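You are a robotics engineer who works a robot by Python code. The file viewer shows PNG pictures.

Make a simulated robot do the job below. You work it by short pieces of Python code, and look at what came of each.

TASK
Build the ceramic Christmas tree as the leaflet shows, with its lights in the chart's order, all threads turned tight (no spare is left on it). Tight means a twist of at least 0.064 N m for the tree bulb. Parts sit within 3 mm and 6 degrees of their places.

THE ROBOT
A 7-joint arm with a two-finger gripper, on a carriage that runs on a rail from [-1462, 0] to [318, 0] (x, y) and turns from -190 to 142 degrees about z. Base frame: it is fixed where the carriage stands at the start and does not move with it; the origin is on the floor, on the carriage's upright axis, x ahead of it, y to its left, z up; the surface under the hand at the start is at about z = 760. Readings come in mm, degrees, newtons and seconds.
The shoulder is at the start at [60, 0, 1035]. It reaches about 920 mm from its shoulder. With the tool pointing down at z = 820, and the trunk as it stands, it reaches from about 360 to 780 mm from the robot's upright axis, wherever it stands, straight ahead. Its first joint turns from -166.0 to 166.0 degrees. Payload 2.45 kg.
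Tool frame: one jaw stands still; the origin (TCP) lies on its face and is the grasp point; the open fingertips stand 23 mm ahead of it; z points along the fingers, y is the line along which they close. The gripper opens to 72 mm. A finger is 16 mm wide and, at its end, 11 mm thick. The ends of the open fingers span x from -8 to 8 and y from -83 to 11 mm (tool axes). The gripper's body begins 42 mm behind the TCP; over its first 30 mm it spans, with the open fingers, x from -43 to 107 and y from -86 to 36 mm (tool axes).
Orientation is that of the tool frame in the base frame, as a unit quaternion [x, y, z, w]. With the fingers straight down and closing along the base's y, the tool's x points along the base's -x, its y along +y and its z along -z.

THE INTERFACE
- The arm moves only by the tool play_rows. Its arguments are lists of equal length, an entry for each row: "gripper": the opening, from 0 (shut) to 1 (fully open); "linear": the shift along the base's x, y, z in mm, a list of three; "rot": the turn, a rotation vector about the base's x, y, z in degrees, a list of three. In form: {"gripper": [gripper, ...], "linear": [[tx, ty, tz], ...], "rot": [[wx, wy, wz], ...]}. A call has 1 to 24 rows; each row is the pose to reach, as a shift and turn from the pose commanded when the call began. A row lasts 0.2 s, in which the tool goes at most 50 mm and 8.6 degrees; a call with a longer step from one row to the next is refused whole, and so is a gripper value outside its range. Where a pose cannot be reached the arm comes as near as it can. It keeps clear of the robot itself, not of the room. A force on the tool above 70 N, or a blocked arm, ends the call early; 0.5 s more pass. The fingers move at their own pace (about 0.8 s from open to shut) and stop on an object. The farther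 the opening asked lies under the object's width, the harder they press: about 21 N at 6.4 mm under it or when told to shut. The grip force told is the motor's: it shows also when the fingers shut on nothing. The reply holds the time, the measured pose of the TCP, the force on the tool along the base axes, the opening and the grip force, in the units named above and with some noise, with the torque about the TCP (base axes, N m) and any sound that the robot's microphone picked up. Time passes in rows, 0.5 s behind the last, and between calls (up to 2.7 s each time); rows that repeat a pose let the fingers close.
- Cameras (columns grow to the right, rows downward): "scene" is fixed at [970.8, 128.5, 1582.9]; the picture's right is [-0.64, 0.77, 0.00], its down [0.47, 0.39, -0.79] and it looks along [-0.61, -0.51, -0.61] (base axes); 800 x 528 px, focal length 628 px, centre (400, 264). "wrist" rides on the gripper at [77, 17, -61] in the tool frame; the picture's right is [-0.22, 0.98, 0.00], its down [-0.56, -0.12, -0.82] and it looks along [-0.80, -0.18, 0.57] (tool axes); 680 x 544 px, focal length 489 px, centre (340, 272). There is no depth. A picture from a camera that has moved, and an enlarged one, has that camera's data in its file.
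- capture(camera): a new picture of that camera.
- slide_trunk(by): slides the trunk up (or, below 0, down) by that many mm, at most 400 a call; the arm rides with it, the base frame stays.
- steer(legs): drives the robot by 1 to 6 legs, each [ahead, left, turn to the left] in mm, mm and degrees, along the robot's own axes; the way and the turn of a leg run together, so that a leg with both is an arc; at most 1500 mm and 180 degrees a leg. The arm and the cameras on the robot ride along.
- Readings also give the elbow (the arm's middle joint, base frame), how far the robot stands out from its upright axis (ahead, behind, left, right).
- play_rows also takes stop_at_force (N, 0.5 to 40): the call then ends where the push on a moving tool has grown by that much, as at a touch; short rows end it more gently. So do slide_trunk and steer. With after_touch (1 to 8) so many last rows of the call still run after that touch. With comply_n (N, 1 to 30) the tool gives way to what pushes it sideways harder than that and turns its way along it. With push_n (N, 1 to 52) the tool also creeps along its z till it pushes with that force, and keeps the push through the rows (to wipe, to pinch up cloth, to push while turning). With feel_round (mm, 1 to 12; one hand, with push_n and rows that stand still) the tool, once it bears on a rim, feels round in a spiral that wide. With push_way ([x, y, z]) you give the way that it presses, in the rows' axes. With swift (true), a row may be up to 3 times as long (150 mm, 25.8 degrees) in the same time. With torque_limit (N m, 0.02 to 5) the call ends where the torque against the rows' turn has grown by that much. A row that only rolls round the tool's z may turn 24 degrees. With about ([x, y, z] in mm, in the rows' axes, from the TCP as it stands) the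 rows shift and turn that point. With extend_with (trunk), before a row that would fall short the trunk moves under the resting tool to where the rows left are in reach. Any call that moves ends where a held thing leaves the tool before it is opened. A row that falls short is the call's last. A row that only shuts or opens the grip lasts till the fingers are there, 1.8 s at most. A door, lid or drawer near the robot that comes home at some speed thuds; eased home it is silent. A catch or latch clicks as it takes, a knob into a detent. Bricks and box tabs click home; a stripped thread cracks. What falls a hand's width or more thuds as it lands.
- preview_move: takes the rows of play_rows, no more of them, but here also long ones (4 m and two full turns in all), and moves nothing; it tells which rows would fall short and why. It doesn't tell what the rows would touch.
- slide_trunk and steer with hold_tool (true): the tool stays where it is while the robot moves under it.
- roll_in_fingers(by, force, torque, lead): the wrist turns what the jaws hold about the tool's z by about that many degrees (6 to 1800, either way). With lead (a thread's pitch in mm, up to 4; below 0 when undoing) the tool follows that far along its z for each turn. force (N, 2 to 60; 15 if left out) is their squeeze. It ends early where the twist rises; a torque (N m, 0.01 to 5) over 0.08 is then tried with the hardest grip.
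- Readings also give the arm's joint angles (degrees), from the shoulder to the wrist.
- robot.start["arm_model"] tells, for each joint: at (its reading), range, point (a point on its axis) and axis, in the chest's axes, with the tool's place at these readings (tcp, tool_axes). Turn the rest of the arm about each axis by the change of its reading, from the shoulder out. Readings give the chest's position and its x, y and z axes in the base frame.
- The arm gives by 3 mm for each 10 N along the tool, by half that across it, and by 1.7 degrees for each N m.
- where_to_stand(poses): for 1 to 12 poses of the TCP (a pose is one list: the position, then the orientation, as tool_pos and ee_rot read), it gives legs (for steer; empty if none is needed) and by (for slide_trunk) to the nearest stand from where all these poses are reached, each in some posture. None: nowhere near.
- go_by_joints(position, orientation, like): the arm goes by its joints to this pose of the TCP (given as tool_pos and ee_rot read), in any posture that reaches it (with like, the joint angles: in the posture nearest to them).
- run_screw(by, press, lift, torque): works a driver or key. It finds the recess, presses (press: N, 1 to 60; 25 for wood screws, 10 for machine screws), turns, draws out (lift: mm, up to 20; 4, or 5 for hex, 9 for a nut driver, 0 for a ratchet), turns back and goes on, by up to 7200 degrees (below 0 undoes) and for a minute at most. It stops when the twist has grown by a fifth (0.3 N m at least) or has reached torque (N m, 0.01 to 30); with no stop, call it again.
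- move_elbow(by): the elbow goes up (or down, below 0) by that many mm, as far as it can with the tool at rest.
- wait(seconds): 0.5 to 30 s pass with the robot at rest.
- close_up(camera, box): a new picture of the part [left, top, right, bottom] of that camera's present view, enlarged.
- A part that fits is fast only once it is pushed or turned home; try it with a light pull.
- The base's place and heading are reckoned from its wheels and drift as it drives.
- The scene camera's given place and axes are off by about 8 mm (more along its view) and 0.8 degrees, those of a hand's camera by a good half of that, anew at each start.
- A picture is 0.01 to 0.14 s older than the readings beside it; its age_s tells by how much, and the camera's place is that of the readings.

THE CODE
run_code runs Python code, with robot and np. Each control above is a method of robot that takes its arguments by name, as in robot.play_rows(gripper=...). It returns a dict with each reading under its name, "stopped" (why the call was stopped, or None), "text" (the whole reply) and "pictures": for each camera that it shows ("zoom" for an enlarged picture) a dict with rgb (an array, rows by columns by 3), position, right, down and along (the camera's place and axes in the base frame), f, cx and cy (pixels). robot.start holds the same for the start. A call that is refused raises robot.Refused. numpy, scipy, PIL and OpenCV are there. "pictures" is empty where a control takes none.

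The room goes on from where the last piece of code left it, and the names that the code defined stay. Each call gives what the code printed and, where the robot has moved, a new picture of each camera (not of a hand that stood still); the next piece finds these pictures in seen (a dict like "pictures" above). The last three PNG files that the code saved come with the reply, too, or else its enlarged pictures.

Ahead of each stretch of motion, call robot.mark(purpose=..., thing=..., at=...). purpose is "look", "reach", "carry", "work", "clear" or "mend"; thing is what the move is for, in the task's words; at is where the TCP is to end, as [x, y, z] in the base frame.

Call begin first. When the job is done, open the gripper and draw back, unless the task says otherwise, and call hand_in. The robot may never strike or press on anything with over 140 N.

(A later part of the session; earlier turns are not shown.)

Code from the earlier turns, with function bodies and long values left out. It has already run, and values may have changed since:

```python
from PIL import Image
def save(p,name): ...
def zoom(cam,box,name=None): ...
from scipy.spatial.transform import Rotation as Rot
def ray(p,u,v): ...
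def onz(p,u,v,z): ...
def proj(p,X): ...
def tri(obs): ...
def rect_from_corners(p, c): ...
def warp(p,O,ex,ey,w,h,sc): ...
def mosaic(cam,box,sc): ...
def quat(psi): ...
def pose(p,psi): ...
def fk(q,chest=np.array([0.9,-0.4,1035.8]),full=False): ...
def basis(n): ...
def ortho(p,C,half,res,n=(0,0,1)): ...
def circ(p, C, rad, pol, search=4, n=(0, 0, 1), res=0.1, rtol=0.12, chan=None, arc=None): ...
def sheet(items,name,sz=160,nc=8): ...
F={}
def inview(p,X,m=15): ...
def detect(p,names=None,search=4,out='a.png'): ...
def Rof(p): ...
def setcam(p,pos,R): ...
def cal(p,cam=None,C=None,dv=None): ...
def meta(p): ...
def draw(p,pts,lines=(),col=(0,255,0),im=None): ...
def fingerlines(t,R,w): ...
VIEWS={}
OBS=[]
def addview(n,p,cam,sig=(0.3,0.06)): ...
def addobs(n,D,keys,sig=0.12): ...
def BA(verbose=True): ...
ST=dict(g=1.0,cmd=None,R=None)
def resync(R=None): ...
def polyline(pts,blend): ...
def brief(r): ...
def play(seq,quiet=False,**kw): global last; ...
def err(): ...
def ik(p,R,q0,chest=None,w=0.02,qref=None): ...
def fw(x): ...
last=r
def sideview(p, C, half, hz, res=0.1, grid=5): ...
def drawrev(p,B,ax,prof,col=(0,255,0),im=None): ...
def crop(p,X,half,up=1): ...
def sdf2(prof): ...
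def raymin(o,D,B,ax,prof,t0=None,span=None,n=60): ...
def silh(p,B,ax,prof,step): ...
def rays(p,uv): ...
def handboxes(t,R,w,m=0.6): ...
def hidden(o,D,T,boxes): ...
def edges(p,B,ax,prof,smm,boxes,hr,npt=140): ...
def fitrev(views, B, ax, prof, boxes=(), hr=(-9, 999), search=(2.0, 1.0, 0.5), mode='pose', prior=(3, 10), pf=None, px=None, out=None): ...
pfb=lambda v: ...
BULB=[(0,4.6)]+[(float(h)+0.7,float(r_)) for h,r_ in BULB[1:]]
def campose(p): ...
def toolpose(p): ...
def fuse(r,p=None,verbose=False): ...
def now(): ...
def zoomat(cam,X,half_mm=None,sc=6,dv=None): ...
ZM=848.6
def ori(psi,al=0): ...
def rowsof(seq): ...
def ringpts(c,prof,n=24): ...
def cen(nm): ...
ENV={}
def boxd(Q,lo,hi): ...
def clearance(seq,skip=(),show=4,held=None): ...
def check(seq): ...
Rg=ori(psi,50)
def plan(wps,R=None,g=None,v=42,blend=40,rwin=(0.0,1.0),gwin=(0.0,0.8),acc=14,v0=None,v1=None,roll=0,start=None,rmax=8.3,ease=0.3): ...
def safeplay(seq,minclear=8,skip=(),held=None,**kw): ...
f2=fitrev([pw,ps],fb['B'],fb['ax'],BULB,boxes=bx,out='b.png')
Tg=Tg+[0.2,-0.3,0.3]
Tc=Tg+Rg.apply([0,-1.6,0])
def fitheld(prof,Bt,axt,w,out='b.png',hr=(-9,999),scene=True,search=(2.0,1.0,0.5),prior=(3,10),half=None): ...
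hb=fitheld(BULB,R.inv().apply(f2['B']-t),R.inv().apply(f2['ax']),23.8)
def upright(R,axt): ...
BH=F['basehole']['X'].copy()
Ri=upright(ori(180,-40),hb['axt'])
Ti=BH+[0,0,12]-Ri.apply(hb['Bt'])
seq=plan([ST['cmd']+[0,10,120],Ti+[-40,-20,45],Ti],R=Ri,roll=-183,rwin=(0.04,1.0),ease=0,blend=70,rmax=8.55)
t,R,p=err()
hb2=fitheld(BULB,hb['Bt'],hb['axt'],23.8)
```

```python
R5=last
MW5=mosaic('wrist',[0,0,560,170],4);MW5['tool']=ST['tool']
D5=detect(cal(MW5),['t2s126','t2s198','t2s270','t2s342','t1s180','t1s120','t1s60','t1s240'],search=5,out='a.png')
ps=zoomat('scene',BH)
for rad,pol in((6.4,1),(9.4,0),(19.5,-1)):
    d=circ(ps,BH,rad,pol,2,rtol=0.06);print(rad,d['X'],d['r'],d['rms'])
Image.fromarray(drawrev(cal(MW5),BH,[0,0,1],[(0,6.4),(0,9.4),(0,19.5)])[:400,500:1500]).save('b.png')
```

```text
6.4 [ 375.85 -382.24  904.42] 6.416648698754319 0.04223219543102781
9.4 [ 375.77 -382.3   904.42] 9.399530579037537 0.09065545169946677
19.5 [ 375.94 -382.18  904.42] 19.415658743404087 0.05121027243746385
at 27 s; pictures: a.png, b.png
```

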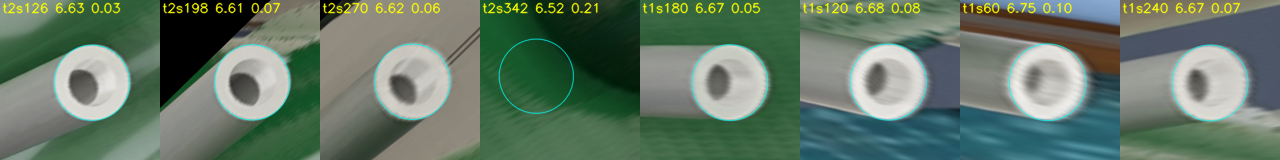

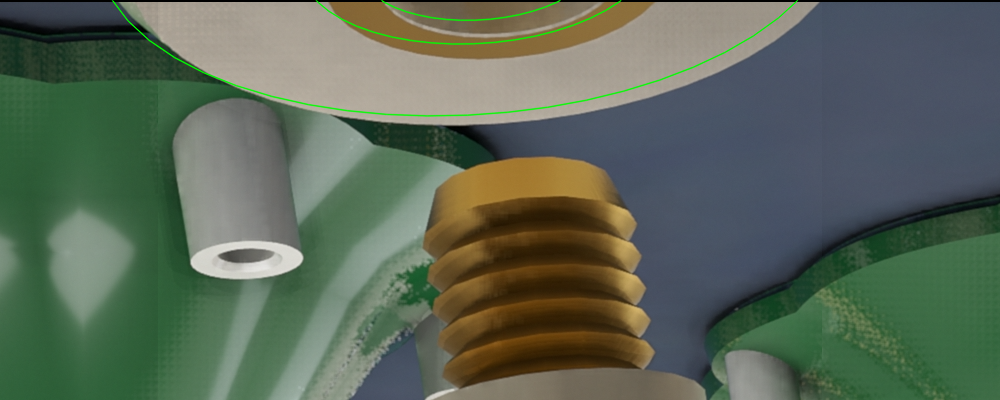

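```python
w5=cal(MW5)
d5=[circ(w5,BH+[0,1.2,0.8],rad,pol,2.5,rtol=0.03,arc=(-55,55)) for rad,pol in((9.4,0),(19.4,-1))];print([(d['X'],d['r'],d['rms']) for d in d5])
addview('W5',MW5,'wrist',(0.5,0.08));addobs('W5',D5,['t2s126','t2s198','t2s270','t1s180','t1s120','t1s60','t1s240'],0.12)
def ringobs(p,C,rad,arc,n=40,smm=1.6):
    th=np.radians(np.linspace(*arc,n));u=np.stack([np.cos(th),np.sin(th),0*th],1);uv=proj(p,C+rad*u)
    return uv
OBS.append(('W5','basehole',np.array(d5[1]['uv']),0.8))
sd=BA();BH=F['basehole']['X'].copy();print(BH)
w5=cal(MW5,dv=VIEWS['W5']['dv'])
Image.fromarray(drawrev(w5,BH,[0,0,1],[(0,6.4),(0,9.4),(0,19.4)])[:400,500:1500]).save('a.png')
pw=zoomat('wrist',hb2['B']+[0,0,26],40,dv=VIEWS['W5']['dv']);ps=zoomat('scene',hb2['B']+[0,0,15])
f=fitrev([pw,ps],hb2['B'],hb2['ax'],BULB,boxes=handboxes(*ST['tool'],23.8));print(f['B'],f['ax'].round(3).tolist(),f['med'],f['B']-BH)
pz=zoomat('wrist',f['B']+[0,0,6],dv=VIEWS['W5']['dv'])
Image.fromarray(sideview(pz,f['B'],10,(f['B'][2]-4,f['B'][2]+16),0.03,2)).save('b.png')
```

```text
[(array([ 376.49, -381.45,  905.22]), np.float64(9.318662495962094), 0.02871821571275828), (array([ 376.17, -381.37,  905.22]), np.float64(19.066537250816456), 0.02393011711904473)]
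cost 18.974017419796294 242
scene [ 6.06 -0.46  3.2   0.16  0.42 -0.36] [1.79 1.52 1.47 0.05 0.05 0.08]
wrist [-2.95  2.38  0.08 -0.31 -0.15 -0.11] [0.29 0.3  0.29 0.06 0.05 0.08]
S0 rms px 0.016 
SC rms px 0.052 
W0 rms px 0.043 [ 0.12  1.13 -0.12 -0.03  0.02  0.02]
W1 rms px 0.03 [-0.05 -0.17  0.34  0.    0.03  0.03]
W2 rms px 0.021 [ 0.37  0.47 -0.22  0.01 -0.03 -0.05]
W3 rms px 0.022 [ 0.18 -0.12 -0.   -0.03  0.    0.03]
W5 rms px 0.04 [-0.61 -0.19 -0.12  0.02 -0.   -0.01]
tool pts [[-0.48, -0.22], [0.18, -0.24], [0.71, 0.44], [-0.77, -0.29], [0.05, 0.43], [0.28, 0.49], [-0.65, -0.12], [0.24, 0.32], [0.71, -0.02], [-0.78, -0.8], [0.28, -0.81], [0.33, 0.14]]
[ 377.22 -381.85  904.24]
[ 376.61 -382.1   916.04] [0.005, -0.003, 1.0] 0.05739572121425278 [-0.61 -0.25 11.8 ]
at 27 s; pictures: a.png, b.png
```

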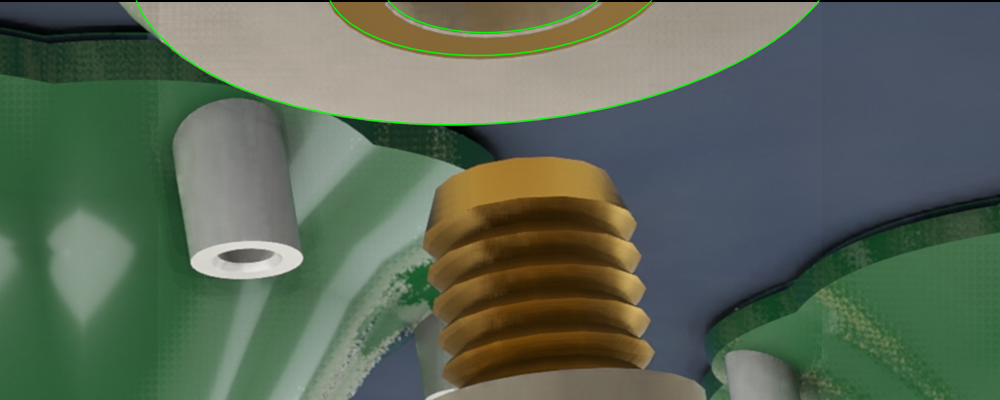

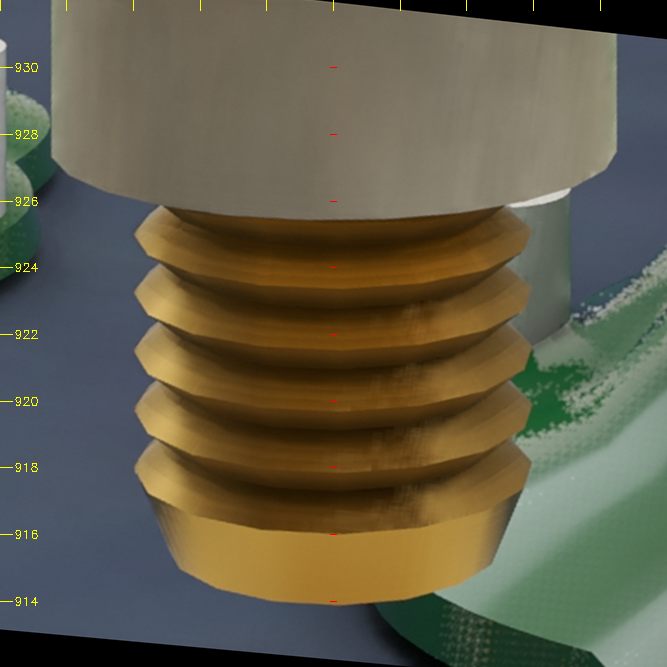

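```python
def setcmd(t): ST['cmd']=np.array(t,float)
c0=ST['cmd'].copy();d=np.array([0.6,0.25,0]);t_before=ST['tool'][0].copy()
zs=[-3,-6.5,-9,-10.5,-11.7,-12.7,-13.7,-14.7,-15.7,-16.7,-17.7,-18.7,-19.7,-20.7]
seq=[(c0+d+[0,0,z],ST['R'],ST['g']) for z in zs]
Rk=ST['R'];r=play(seq,stop_at_force=2.5);ST['R']=Rk
t,R,p=now();print(t-t_before)
hb3=fitheld(BULB,hb2['Bt'],hb2['axt'],23.8,hr=(11,60));print(hb3['B']-BH)
```

```text
time_s: 29.7 | tool_pos: [363.3, -369.9, 943.2] | wrist_force: [0.8, -0.6, 0.7] | moment: [0.01, -0.01, -0.03] | width: 22.6 | grasp_force: 10.5 | joint angles: [114.0, 20.1, 14.5, 128.3, 32.4, 60.1, -153.8] | joints allow a turn about the tool's z of: [360.0, -40.0] | stopped in row 12: the force on the tool changed by as much as was asked; the commanded pose now lies on the row's line, as far along as the tool got
!! stopped stopped in row 12: the force on the tool changed by as much as was asked; the commanded pose now lies on the row's line, as far along as the tool got
[ -0.36   0.12 -16.02]
held: B [ 377.07 -381.88  900.04] ax [0.003, -0.001, 1.0] | tool B [ 18.67 -11.13  41.9 ] ax [-0.663, -0.013, -0.748] med 0.039 [70, 75]
[-0.15 -0.02 -4.2 ]
at 30 s; pictures: scene, wrist, b.png
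```

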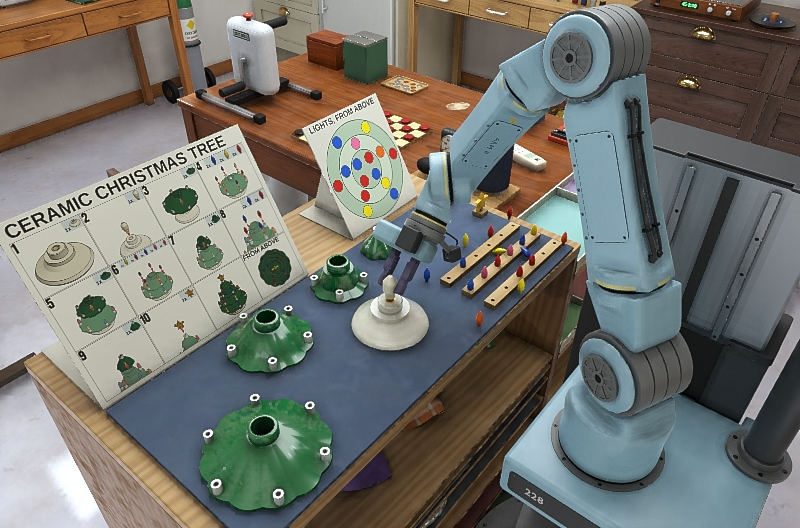

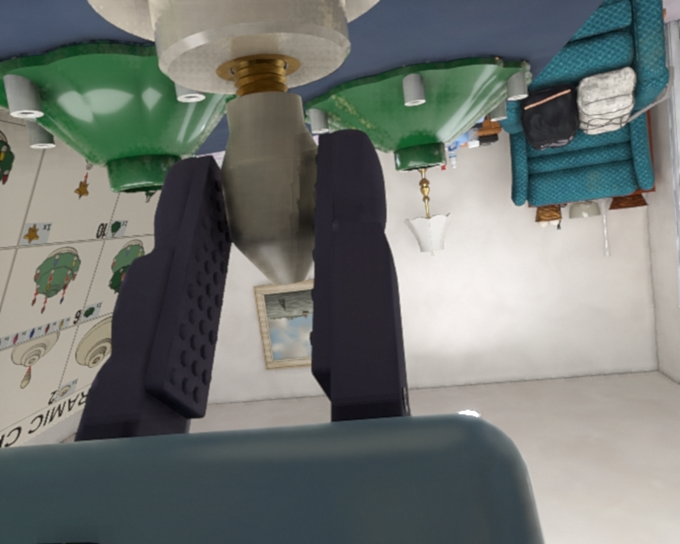

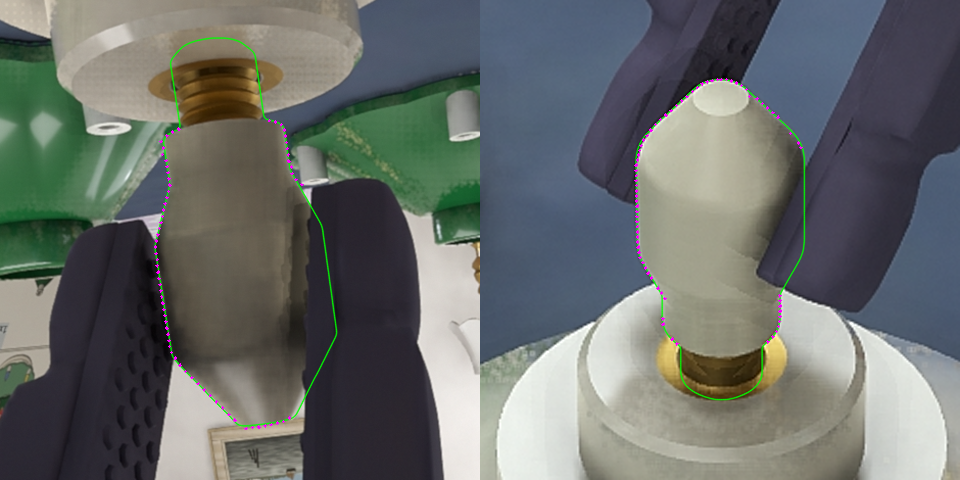

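```python
t,R,p=now();ST['cmd']=t.copy()
Gw=hb3['B']+hb3['ax']*33.5;Gt=R.inv().apply(Gw-t);print(Gw,Gt)
R0=ST['R'];R1q=ori(180);rv=(R1q*R0.inv()).as_rotvec()
seq=[(ST['cmd']+R0.apply([0,0.3,0]),R0,29/72),(ST['cmd']+R0.apply([0,3,0]),R0,32/72)]
Gend=np.array([0,Gt[1],9.0]);Gw2=np.r_[BH[:2],Gw[2]]
for s in np.array([.12,.3,.5,.7,.88,1]):
    Rs=Rot.from_rotvec(rv*s)*R0;g_=Gt+(Gend-Gt)*s+[0,-3,0];seq.append((Gw+(Gw2-Gw)*s-Rs.apply(g_),Rs,32/72))
Tf=Gw2-R1q.apply(Gend)
seq+=[(Tf+R1q.apply([0,1.0,0]),R1q,30/72),(Tf,R1q,27/72)]
robot.mark(purpose='reach',thing='tree bulb',at=Tf.tolist())
safeplay(seq);t,R,p=err()
hb4=fitheld(BULB,R.inv().apply(hb3['B']-t),R.inv().apply([0,0,1]),27,hr=(11,60));print(hb4['B']-BH)
```

```text
[ 377.15 -381.91  933.54] [ -3.55 -11.57  16.84]
clear [('base', (14.9, 'fixed', 7)), ('blueM', (28.0, 'cam', 0)), ('blue26', (30.8, 'cam', 1)), ('mat', (52.9, 'cam', 1))]
preview 10 every row is in reach
time_s: 32.3 | tool_pos: [377.5, -369.5, 942.7] | wrist_force: [0.6, -0.3, 1.0] | moment: [0.0, 0.02, 0.01] | width: 26.4 | grasp_force: 0.0 | joint angles: [81.6, 14.2, 0.4, 125.9, -12.5, 46.2, -92.9] | joints allow a turn about the tool's z of: [360.0, -120.0]
at [ 377.03 -369.29  943.07] pos err [-0.19  0.99  0.54] rot err [-0.22  0.15  0.13]
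held: B [ 377.7  -381.33  900.77] ax [0.001, -0.002, 1.0] | tool B [ -0.76 -11.88  42.34] ax [0.002, -0.006, -1.0] med 0.033 [56, 40]
[ 0.48  0.53 -3.46]
at 32 s; pictures: scene, wrist, b.png
```

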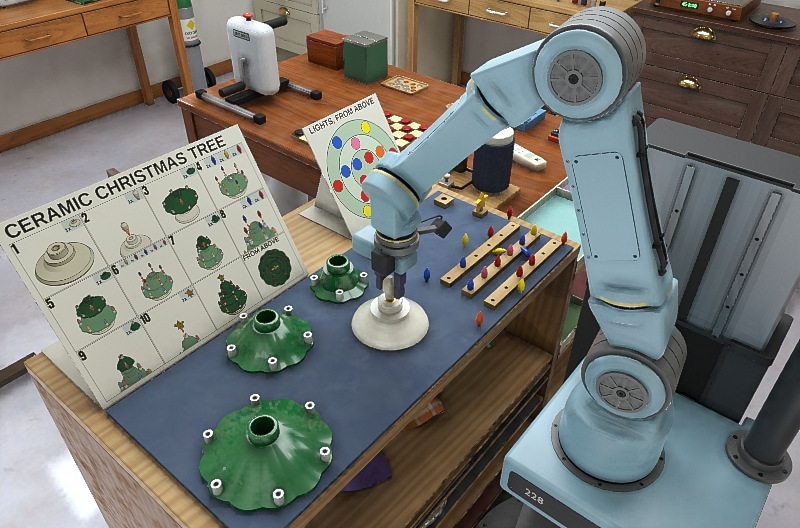

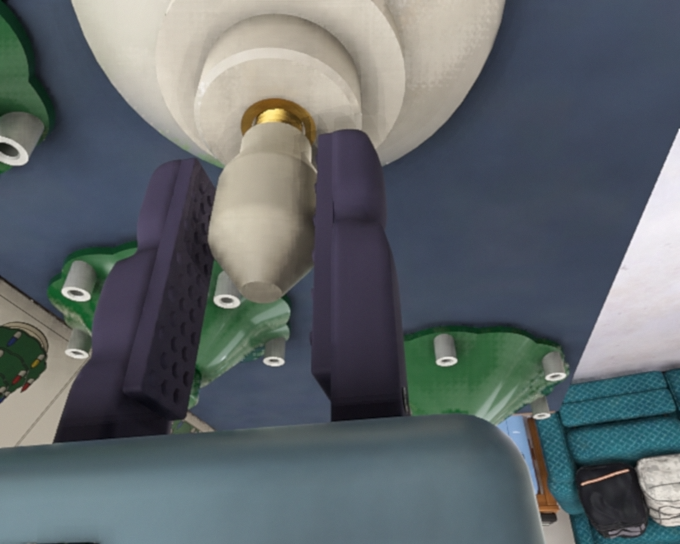

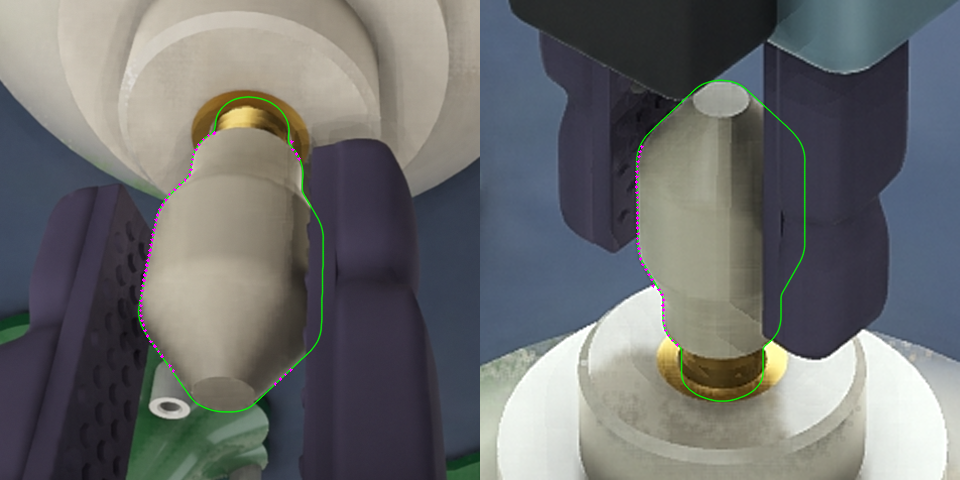

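```python
robot.mark(purpose='work',thing='tree bulb',at=(ST['cmd']-[0,0,7.4]).tolist())
c=ST['cmd']+[0.5,-0.3,0]
play([(c,ST['R'],19/72)]*2)
r=robot.roll_in_fingers(by=1800,force=15,torque=0.08,lead=1.75);last=r;print(r['text'])
ST['g']=r['width']/72;t,R=resync();print(t,np.degrees(R.as_euler('zyx')))
```

```text
time_s: 33.2 | tool_pos: [375.5, -371.0, 942.3] | wrist_force: [-3.7, -1.9, -0.5] | moment: [-0.02, -0.02, -0.03] | width: 23.2 | grasp_force: 12.2 | joint angles: [81.6, 14.3, 0.3, 125.7, -12.5, 46.4, -92.8] | joints allow a turn about the tool's z of: [360.0, -120.0]
time_s: 64.7
tool_pos: [374.8, -377.9, 966.1]
ee_rot: [0.905, 0.426, -0.003, 0.001]
wrist_force: [-0.6, -1.2, 0.7]
moment: [-0.02, 0.06, 0.02]
width: 72.0
grasp_force: 0.1
joint angles: [50.8, 15.4, -36.4, 122.6, -1.5, 52.8, 20.9]
elbow: [385.7, -120.9, 1348.6]
trunk travel left (down, up): [-448.0, 142.0]
robot x, y, heading: [259.7, -1.3, 0.2]
stands out: [269.0, 1931.0, 219.0, 434.0]
chest position: [259.6, 1.1, 964.9]
chest axes: [[1.0, 0.0031, 0.0001], [-0.0031, 1.0, 0.0], [-0.0001, 0.0, 1.0]]
stopped: the force on the tool changed by as much as was asked; the commanded pose is now the measured one
fingers rolled: 310.0
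strokes: 2
[ 374.43 -378.15  966.56] [-50.35  -0.25 179.72]
at 65 s; pictures: scene, wrist
```

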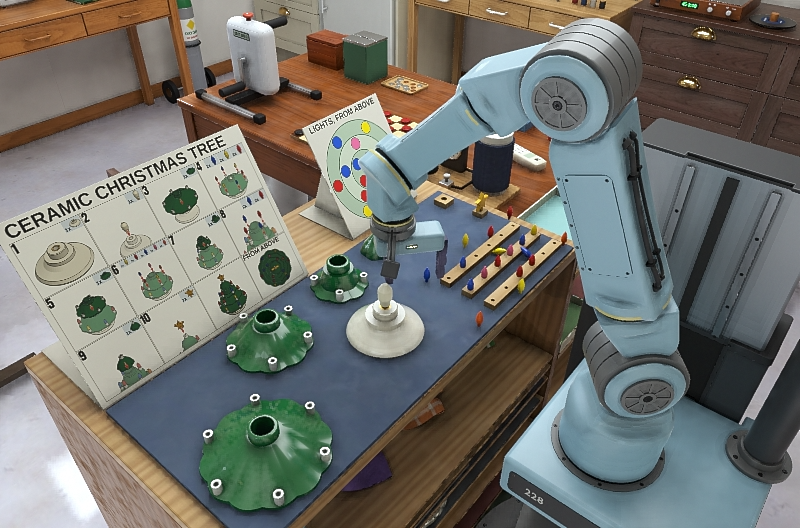

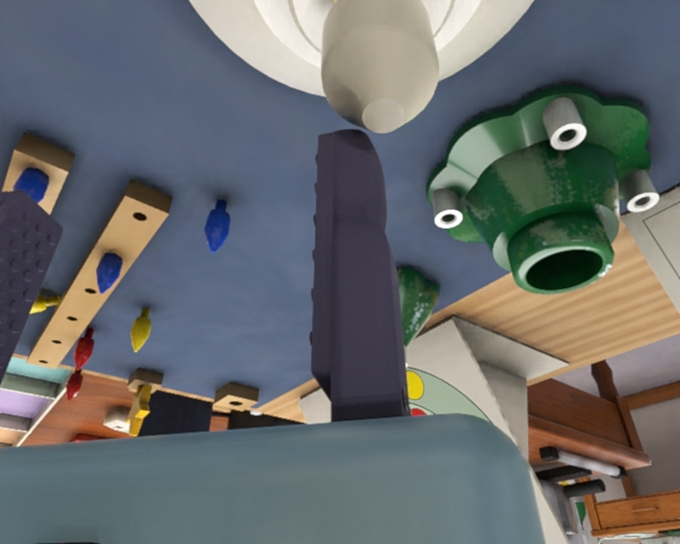

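```python
R6=last
print({k:v for k,v in r.items() if k not in('text','pictures')})
ps=zoomat('scene',[395,-375,895]);save(ps,'a.png')
pw=zoomat('wrist',[395,-375,940],45);save(pw,'b.png')
MS6=mosaic('scene',[290,190,600,370],4);save(MS6,'c.png')
```

```text
{'stopped': 'the force on the tool changed by as much as was asked; the commanded pose is now the measured one', 'time_s': 64.7, 'tool_pos': [374.8, -377.9, 966.1], 'ee_rot': [0.905, 0.426, -0.003, 0.001], 'wrist_force': [-0.6, -1.2, 0.7], 'moment': [-0.02, 0.06, 0.02], 'width': 72.0, 'grasp_force': 0.1, 'joint angles': [50.8, 15.4, -36.4, 122.6, -1.5, 52.8, 20.9], 'elbow': [385.7, -120.9, 1348.6], 'trunk travel left (down, up)': [-448.0, 142.0], 'robot x, y, heading': [259.7, -1.3, 0.2], 'stands out': [269.0, 1931.0, 219.0, 434.0], 'chest position': [259.6, 1.1, 964.9], 'chest axes': [[1.0, 0.0031, 0.0001], [-0.0031, 1.0, 0.0], [-0.0001, 0.0, 1.0]], 'fingers rolled': 310.0, 'strokes': 2}
at 65 s; pictures: a.png, b.png, c.png
```

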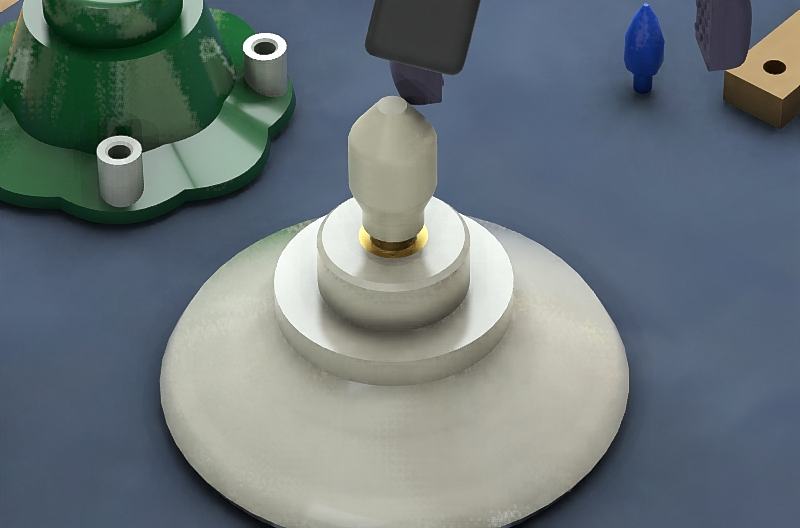

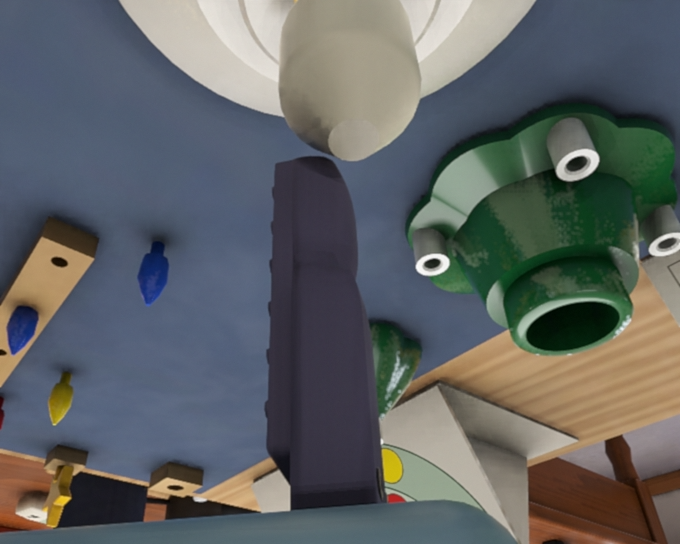

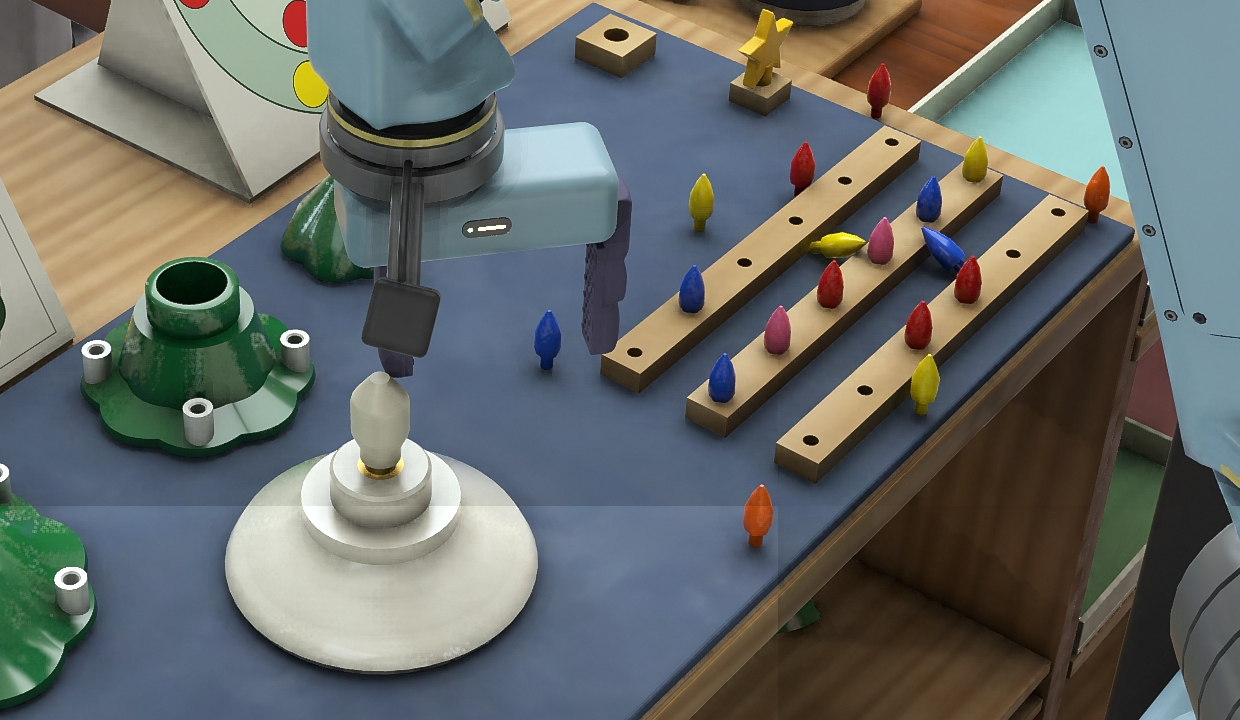

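```python
def findbase(guess,ps=None,search=3):
    ps=ps or zoomat('scene',[guess[0],guess[1],900])
    d=circ(ps,[guess[0],guess[1],904.24],19.4,-1,search,rtol=0.03,arc=(-60,140));d2=circ(ps,[d['X'][0],d['X'][1],888.2],32.7,0,1.5,rtol=0.03,arc=(-60,140))
    print('base',d['X'],round(d['r'],2),round(d['rms'],2),'shoulder',d2['X'],round(d2['r'],2));return d['X'],ps
g0=onz(ps,394,238,904.24);BH2,_=findbase(g0,ps);print(BH2-BH)
def bulbdepth(BH2,z0,ps=None,out='a.png'):
    ps=ps or zoomat('scene',BH2+[0,0,15]);t,R,p=now()
    f=fitrev([ps],[BH2[0],BH2[1],z0],[0,0,1],BULB,boxes=handboxes(t,R.as_matrix(),last['width']),hr=(11,60),mode='pos',prior=(3,3),out=out)
    o=ps['position'];d=f['B']-o;d/=np.linalg.norm(d);s=((BH2-o)[:2]@d[:2])/(d[:2]@d[:2]);X=o+s*d
    print('bulb end',X,'gap',X[2]+11.6-904.24,'med',f['med']);return X
Bb=bulbdepth(BH2,898.5,ps)
t,R,p=now();print('bulb in tool',R.inv().apply(Bb-t))
```

```text
base [ 395.18 -377.18  904.24] 19.46 0.03 shoulder [ 395.14 -377.21  888.2 ] 32.9
[17.96  4.68  0.  ]
bulb end [ 395.19 -377.19  897.82] gap 5.177598943053908 med 0.03884242555925889
bulb in tool [14.43 15.38 68.65]
at 65 s; pictures: a.png
```

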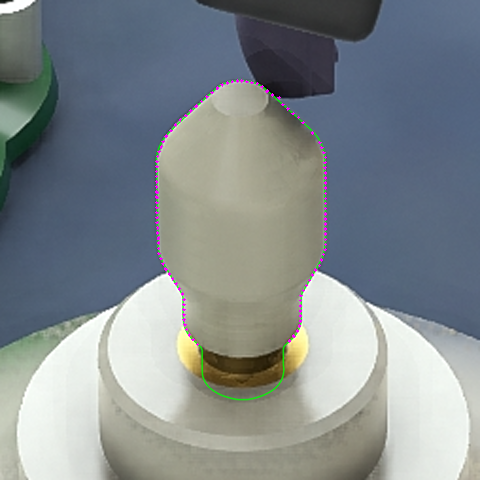

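```python
BH=BH2.copy();ENV['base']=ringpts([*BH[:2],ZM],[(56,21),(40,33),(25,48),(8,65)])
t,R=resync();R1q=ori(50)
Gw=np.r_[BH[:2],Bb[2]+33.5];Tf=Gw-R1q.apply([0,-11.6,8]);To=Tf+R1q.apply([0,4,0])
seq=plan([t+[-2,0,20],To+[0,0,47],To+[0,0,20]],R=R1q,g=34/72,v=18,acc=7,blend=12)
print([(R_.inv().apply(Bb+[0,0,52.4]-p_)).round(0).tolist() for p_,R_,g_ in seq])
seq+=plan([To+[0,0,3],Tf+R1q.apply([0,1.5,0])],v=10,acc=5,v1=2,start=seq[-1],blend=2)
robot.mark(purpose='mend',thing='tree bulb',at=Tf.tolist())
safeplay(seq,minclear=5);t,R,p=err()
hb4=fitheld(BULB,R.inv().apply(Bb-t),R.inv().apply([0,0,1]),34,hr=(11,60),scene=False,prior=(0.7,0.3))
```

```text
[[14.0, 16.0, 20.0], [15.0, 16.0, 30.0], [9.0, 3.0, 36.0], [2.0, -11.0, 34.0], [0.0, -16.0, 21.0], [0.0, -16.0, 12.0], [-0.0, -16.0, 9.0]]
clear [('base', (11.7, 'fixed', 11)), ('mat', (67.7, 'fixed', 11))]
preview 12 every row is in reach
time_s: 67.4 | tool_pos: [407.8, -385.9, 936.1] | wrist_force: [-1.1, -0.4, 0.7] | moment: [0.04, 0.01, 0.01] | width: 33.3 | grasp_force: 0.1 | joint angles: [49.2, 20.0, -33.9, 122.4, 3.6, 48.7, 23.3] | joints allow a turn about the tool's z of: [270.0, -260.0]
at [ 408.01 -385.62  937.13] pos err [ 2.79 -0.03 -2.18] rot err [-0.13  0.11  0.35]
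held: B [ 395.37 -377.35  897.47] ax [0.0, 0.002, 1.0] | tool B [ -1.57 -15.    39.67] ax [-0.002, -0.001, -1.0] med 0.027 [67]
at 67 s; pictures: scene, wrist, b.png
```

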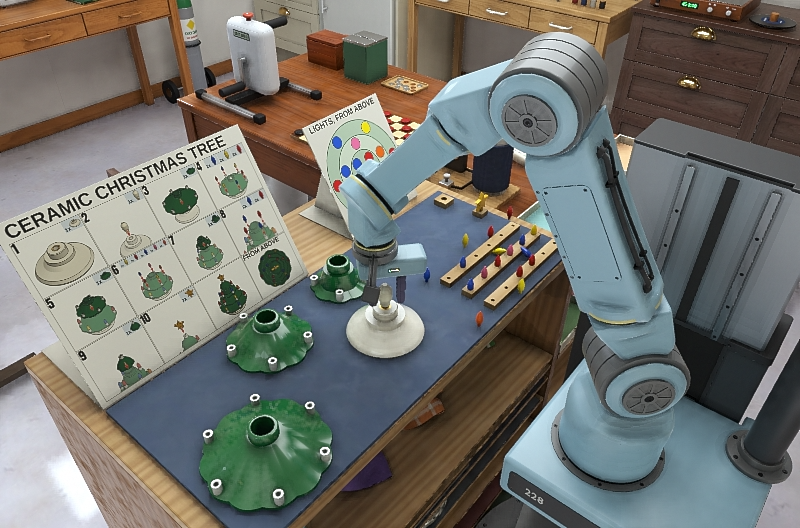

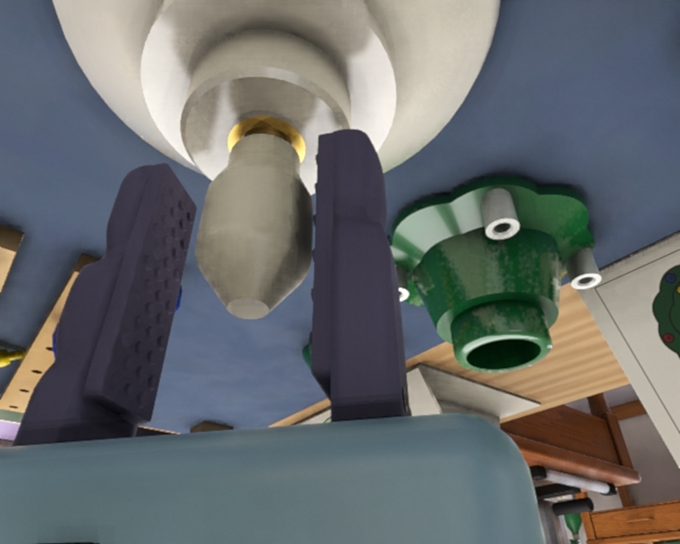

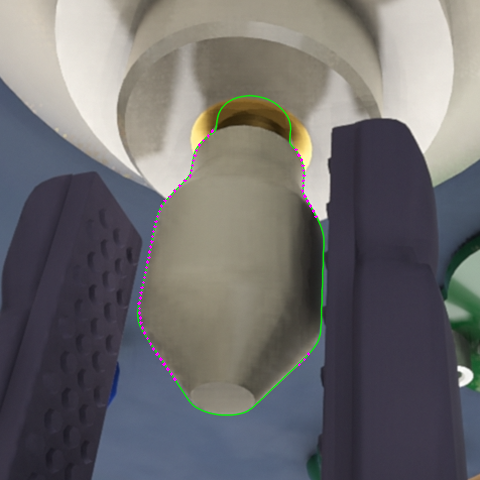

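```python
t,R,p=now();ST['cmd']=t.copy()
AX=t+R.apply([-1.5,-15.0,0]);AX[2]=t[2]+1.0;PSI=50.0
def tcp_about(ax,psi,off=11.6): return np.array(ax)+ori(psi).apply([0,off,0])
def stroke(psi0,psi1,g,step=11.5,lead=1.75,off=11.6,ramp=(0.35,0.7)):
    tot=abs(psi1-psi0);n=1
    while True:
        v=np.minimum.reduce([np.ones(n),np.r_[ramp,np.ones(n)][:n],np.r_[ramp,np.ones(n)][:n][::-1]])
        if v.sum()*step>=tot:break
        n+=1
    u=np.cumsum(v)/v.sum();ps_=psi0+(psi1-psi0)*u
    return [(tcp_about(AX+[0,0,lead*(a-psi0)/360],a,off),ori(a),g) for a in ps_]
robot.mark(purpose='work',thing='tree bulb',at=tcp_about(AX,PSI).tolist())
c=tcp_about(AX,PSI);GL=21.3/72
seq=[(c,ori(PSI),29/72),(c,ori(PSI),GL)]+stroke(50,-60,GL)
try: r=play(seq,torque_limit=0.06)
except robot.Refused as e: print('refused',e)
t,R,p=err()
```

```text
refused row 5 steps farther than a row can; nothing moved
at [ 408.01 -385.62  937.13] pos err [0. 0. 0.] rot err [-0.13  0.11  0.35]
at 67 s; pictures: scene, wrist
```

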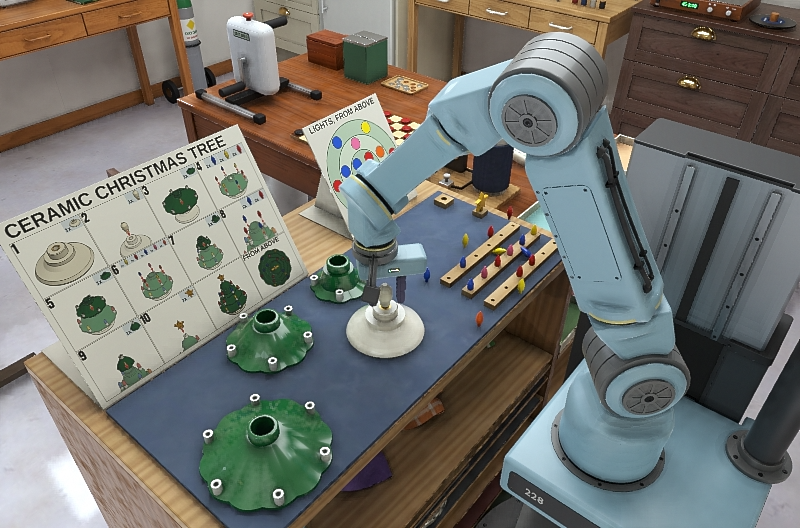

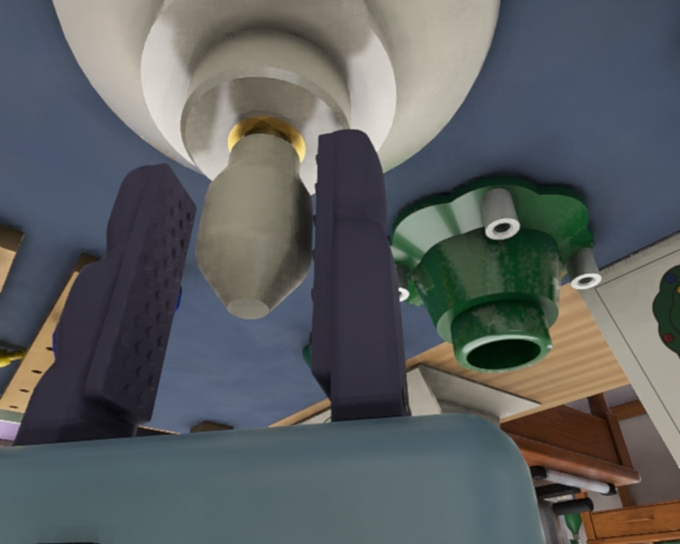

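```python
def play_about(seq,pt,**kw):
    # rows move the tool-fixed point that is now at pt
    global last
    rows=rowsof(seq);off=ST['R'].inv().apply(np.array(pt)-ST['cmd'])
    rows['linear']=[(q[0]+q[1].apply(off)-pt).round(3).tolist() for q in seq]
    r=robot.play_rows(**rows,about=(np.array(pt)-ST['cmd']).round(3).tolist(),**kw);last=r
    ST['cmd'],ST['R'],ST['g']=seq[-1][0].copy(),seq[-1][1],seq[-1][2];brief(r)
    if r['stopped'] or 'out of reach' in r['text']: resync();print('!! stopped',r['stopped'])
    return r
play([(c,ori(PSI),29/72),(c,ori(PSI),GL),(c,ori(PSI),GL)])
try: r=play_about(stroke(50,-60,GL),AX,torque_limit=0.06)
except robot.Refused as e:
    print('refused',e); r=play_about(stroke(50,-60,GL,step=8.5),AX,torque_limit=0.06)
t,R,p=err();print(np.degrees(np.arctan2(*R.as_matrix()[1::-1,0])))
BH2,ps=findbase(BH);Bb=bulbdepth(BH2,Bb[2]-0.5)
```

```text
time_s: 68.3 | tool_pos: [404.4, -384.5, 939.8] | wrist_force: [0.2, 1.0, -0.6] | mean force: [0.52, 0.19, 0.12] | moment: [-0.01, -0.03, 0.02] | width: 23.3 | grasp_force: 5.1 | joint angles: [49.5, 19.7, -34.3, 122.5, 3.4, 49.0, 23.2] | joints allow a turn about the tool's z of: [270.0, -250.0]
refused row 3 steps farther than a row can; nothing moved
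time_s: 72.5 | tool_pos: [384.3, -382.2, 939.2] | wrist_force: [-2.0, 2.9, 0.1] | moment: [-0.02, 0.04, 0.06] | width: 23.3 | grasp_force: 4.4 | joint angles: [30.0, 30.2, -65.8, 123.5, 21.5, 58.0, 106.1] | joints allow a turn about the tool's z of: [160.0, -360.0]
at [ 384.37 -382.57  939.05] pos err [-1.08  0.43  1.45] rot err [ 0.08 -0.03  0.02]
-59.981906472660654
base [ 394.35 -377.58  904.24] 19.44 0.05 shoulder [ 394.27 -377.64  888.2 ] 32.91
bulb end [ 394.35 -377.58  897.32] gap 4.677598943053908 med 0.1136794730122482
at 73 s; pictures: scene, wrist, a.png
```

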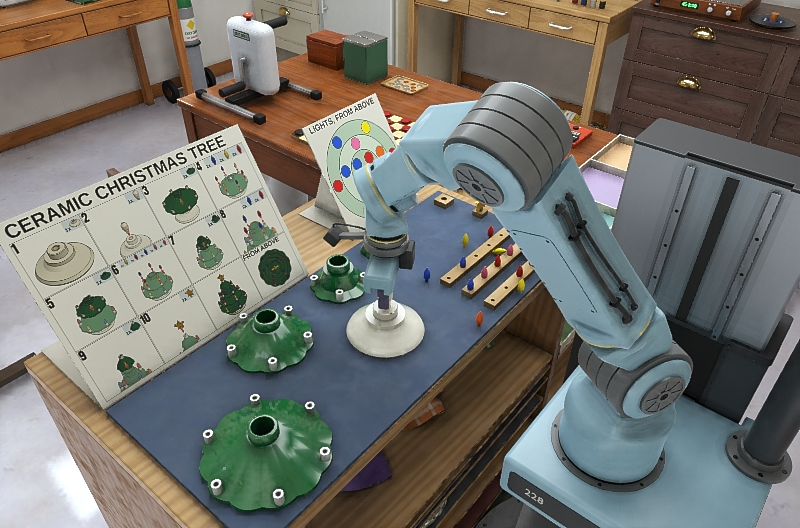

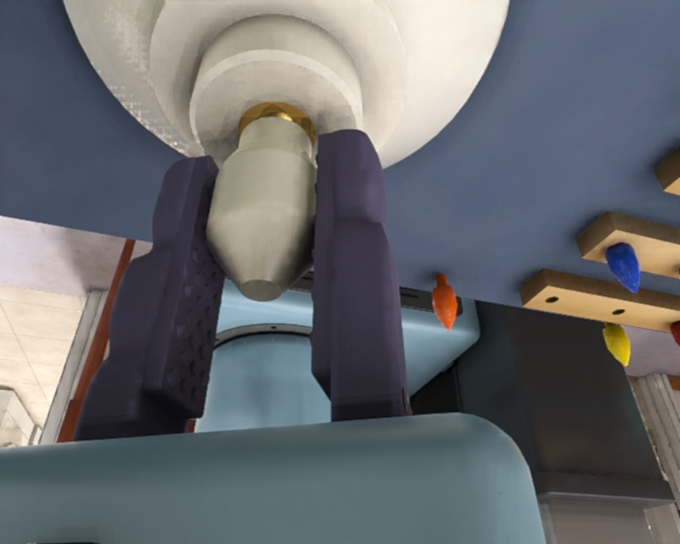

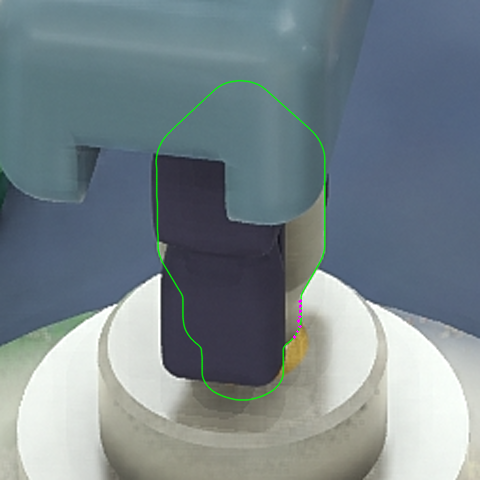

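```python
def yaw(R): return float(np.degrees(np.arctan2(*R.as_matrix()[1::-1,0])))
def turn(psi0,psi1,g,lead=1.75,off=11.6,pre=(),post=(),step=8.5,**kw):
    global AX,PSI
    k=1 if abs(psi1-psi0)<step*(21.5-len(pre)-len(post)) else 2;cuts=np.linspace(psi0,psi1,k+1)
    for i in range(k):
        seq=stroke(cuts[i],cuts[i+1],g,step=step,lead=lead,off=off,ramp=(0.5,))
        AXn=AX+[0,0,lead*(cuts[i+1]-cuts[i])/360]
        seq=(list(pre) if i==0 else [])+seq+([f(AXn) for f in post] if i==k-1 else [])
        r=play(seq,**kw) if not kw else play_about(seq,AX,**kw)
        if r['stopped'] or 'out of reach' in r['text']: return r
        AX=AXn;PSI=cuts[i+1]
    return r
def back(psi0,psi1):
    pre=[(tcp_about(AX,psi0,12.2),ori(psi0),29/72),(tcp_about(AX,psi0,16.6),ori(psi0),34/72)]
    return turn(psi0,psi1,34/72,lead=0,off=16.6,pre=pre,post=[lambda A:(tcp_about(A,psi1,13.6),ori(psi1),32/72)])
def recentre():
    global AX
    t,R,p=now();h=fitheld(BULB,R.inv().apply(Bb-t),R.inv().apply([0,0,1]),last['width'],hr=(11,60),scene=False,prior=(0.7,0.3),out=None)
    d=ST['R'].apply([h['Bt'][0],h['Bt'][1],0]);new=ST['cmd']+d;print('axis shift',new[:2]-AX[:2]);AX=np.r_[new[:2],AX[2]]
def grip(g):
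    c=tcp_about(AX,PSI);return play([(c,ori(PSI),28/72),(c,ori(PSI),g),(c,ori(PSI),g)])
AX=AX+[0,0,-1.75*110/360];PSI=-60.;BH=BH2.copy()
r=back(-60,220)
BH,ps=findbase(BH);Bb=bulbdepth(BH,Bb[2]);recentre()
```

```text
time_s: 77.1 | tool_pos: [409.9, -380.8, 939.2] | wrist_force: [0.1, -0.9, 0.5] | moment: [-0.03, -0.02, -0.01] | width: 34.0 | grasp_force: 0.0 | joint angles: [54.5, 18.2, -26.6, 123.1, 0.0, 47.7, -1.9] | joints allow a turn about the tool's z of: [300.0, -230.0]
time_s: 81.3 | tool_pos: [385.7, -368.1, 940.2] | wrist_force: [-0.5, 0.0, -0.5] | moment: [0.02, -0.03, 0.0] | width: 32.2 | grasp_force: 0.1 | joint angles: [80.6, 14.5, 0.9, 126.2, -12.5, 45.7, -131.2] | joints allow a turn about the tool's z of: [360.0, -80.0]
base [ 394.49 -377.66  904.24] 19.44 0.06 shoulder [ 394.42 -377.71  888.2 ] 32.9
bulb end [ 394.51 -377.69  897.17] gap 4.531040004447732 med 0.046954522790564904
held: B [ 394.42 -378.03  897.74] ax [-0.01, -0.002, 1.0] | tool B [  0.3  -13.89  42.14] ax [0.01, 0.007, -1.0] med 0.022 [71]
axis shift [-0.05 -0.41]
at 81 s; pictures: scene, wrist, a.png
```

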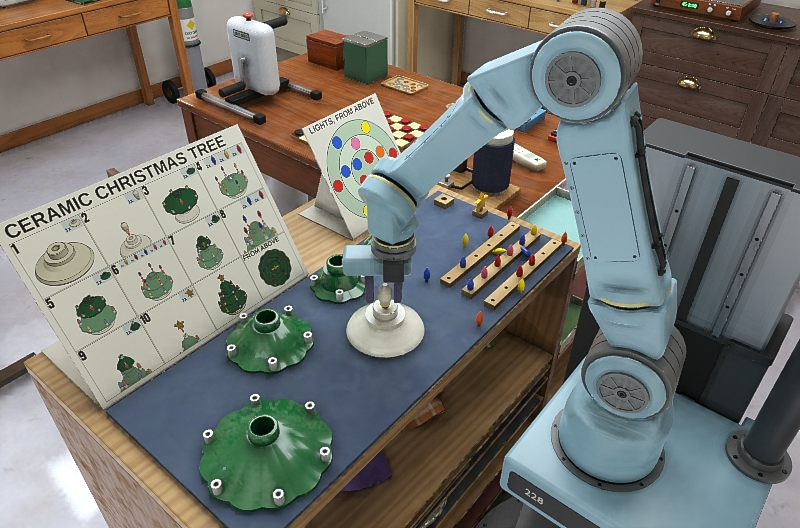

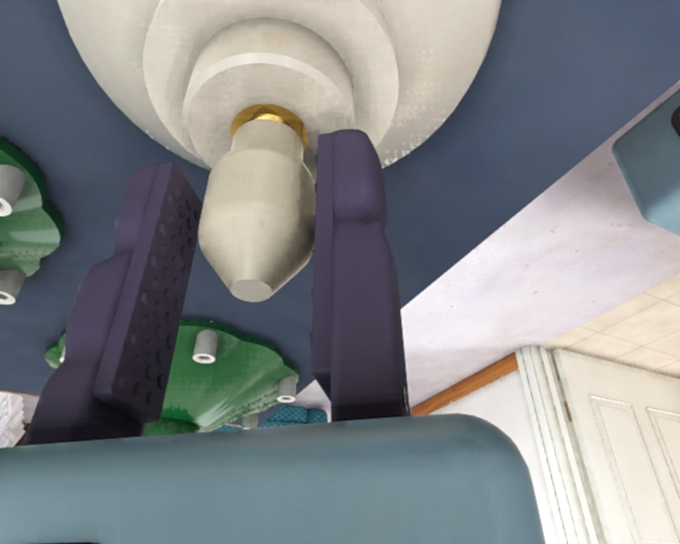

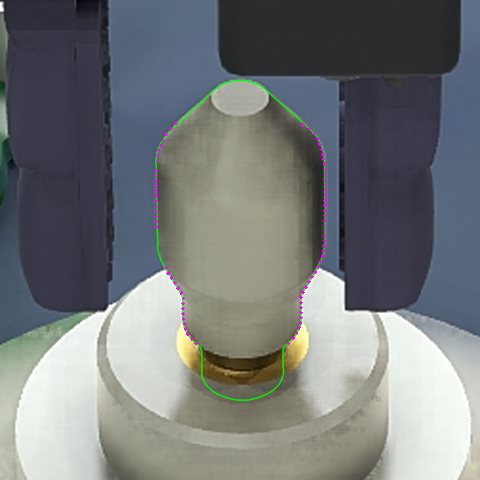

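```python
grip(GL);r=turn(220,-60,GL,torque_limit=0.07)
if not r['stopped']:
    BH,ps=findbase(BH);AX[:2]=AX[:2]
    r=back(-60,220);BH,ps=findbase(BH);Bb=bulbdepth(BH,Bb[2]-1.4);recentre()
```

```text
time_s: 82.2 | tool_pos: [385.8, -369.7, 939.8] | wrist_force: [-0.3, -0.2, 0.2] | mean force: [0.33, -0.62, 0.4] | moment: [0.0, 0.02, -0.01] | width: 23.0 | grasp_force: 4.4 | joint angles: [80.6, 14.7, 0.8, 125.8, -12.5, 45.8, -131.2] | joints allow a turn about the tool's z of: [360.0, -80.0]
time_s: 86.2 | tool_pos: [405.5, -379.0, 939.8] | wrist_force: [1.4, 1.2, 2.4] | moment: [0.04, 0.05, 0.01] | width: 22.9 | grasp_force: 4.5 | joint angles: [55.4, 18.0, -26.2, 123.4, -0.6, 47.9, -1.5] | joints allow a turn about the tool's z of: [300.0, -230.0]
time_s: 90.1 | tool_pos: [383.9, -382.9, 936.7] | wrist_force: [1.6, -0.9, 3.3] | moment: [0.01, 0.01, 0.02] | width: 22.9 | grasp_force: 6.2 | joint angles: [30.4, 30.4, -65.4, 123.6, 22.2, 57.6, 105.8] | joints allow a turn about the tool's z of: [160.0, -360.0]
base [ 394.04 -377.84  904.24] 19.44 0.04 shoulder [ 393.97 -377.9   888.2 ] 32.9
time_s: 94.8 | tool_pos: [410.7, -381.7, 938.0] | wrist_force: [-0.7, 0.7, -0.2] | moment: [0.01, 0.04, -0.02] | width: 34.0 | grasp_force: 0.0 | joint angles: [54.7, 18.4, -26.4, 123.0, 0.0, 47.9, -1.7] | joints allow a turn about the tool's z of: [300.0, -230.0]
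time_s: 99.3 | tool_pos: [385.5, -368.0, 937.4] | wrist_force: [0.9, -0.4, -0.4] | moment: [-0.03, 0.0, 0.01] | width: 31.9 | grasp_force: 0.0 | joint angles: [81.2, 14.8, 1.5, 126.5, -12.4, 44.8, -130.9] | joints allow a turn about the tool's z of: [360.0, -80.0]
base [ 394.06 -377.82  904.24] 19.43 0.1 shoulder [ 393.95 -377.89  888.2 ] 32.9
bulb end [ 394.08 -377.84  895.28] gap 2.639188157124977 med 0.034912978457658284
held: B [ 393.91 -377.85  895.43] ax [-0.017, -0.004, 1.0] | tool B [  0.22 -13.28  41.83] ax [0.019, 0.005, -1.0] med 0.023 [69]
axis shift [-0.37  0.1 ]
at 99 s; pictures: scene, wrist, a.png
```

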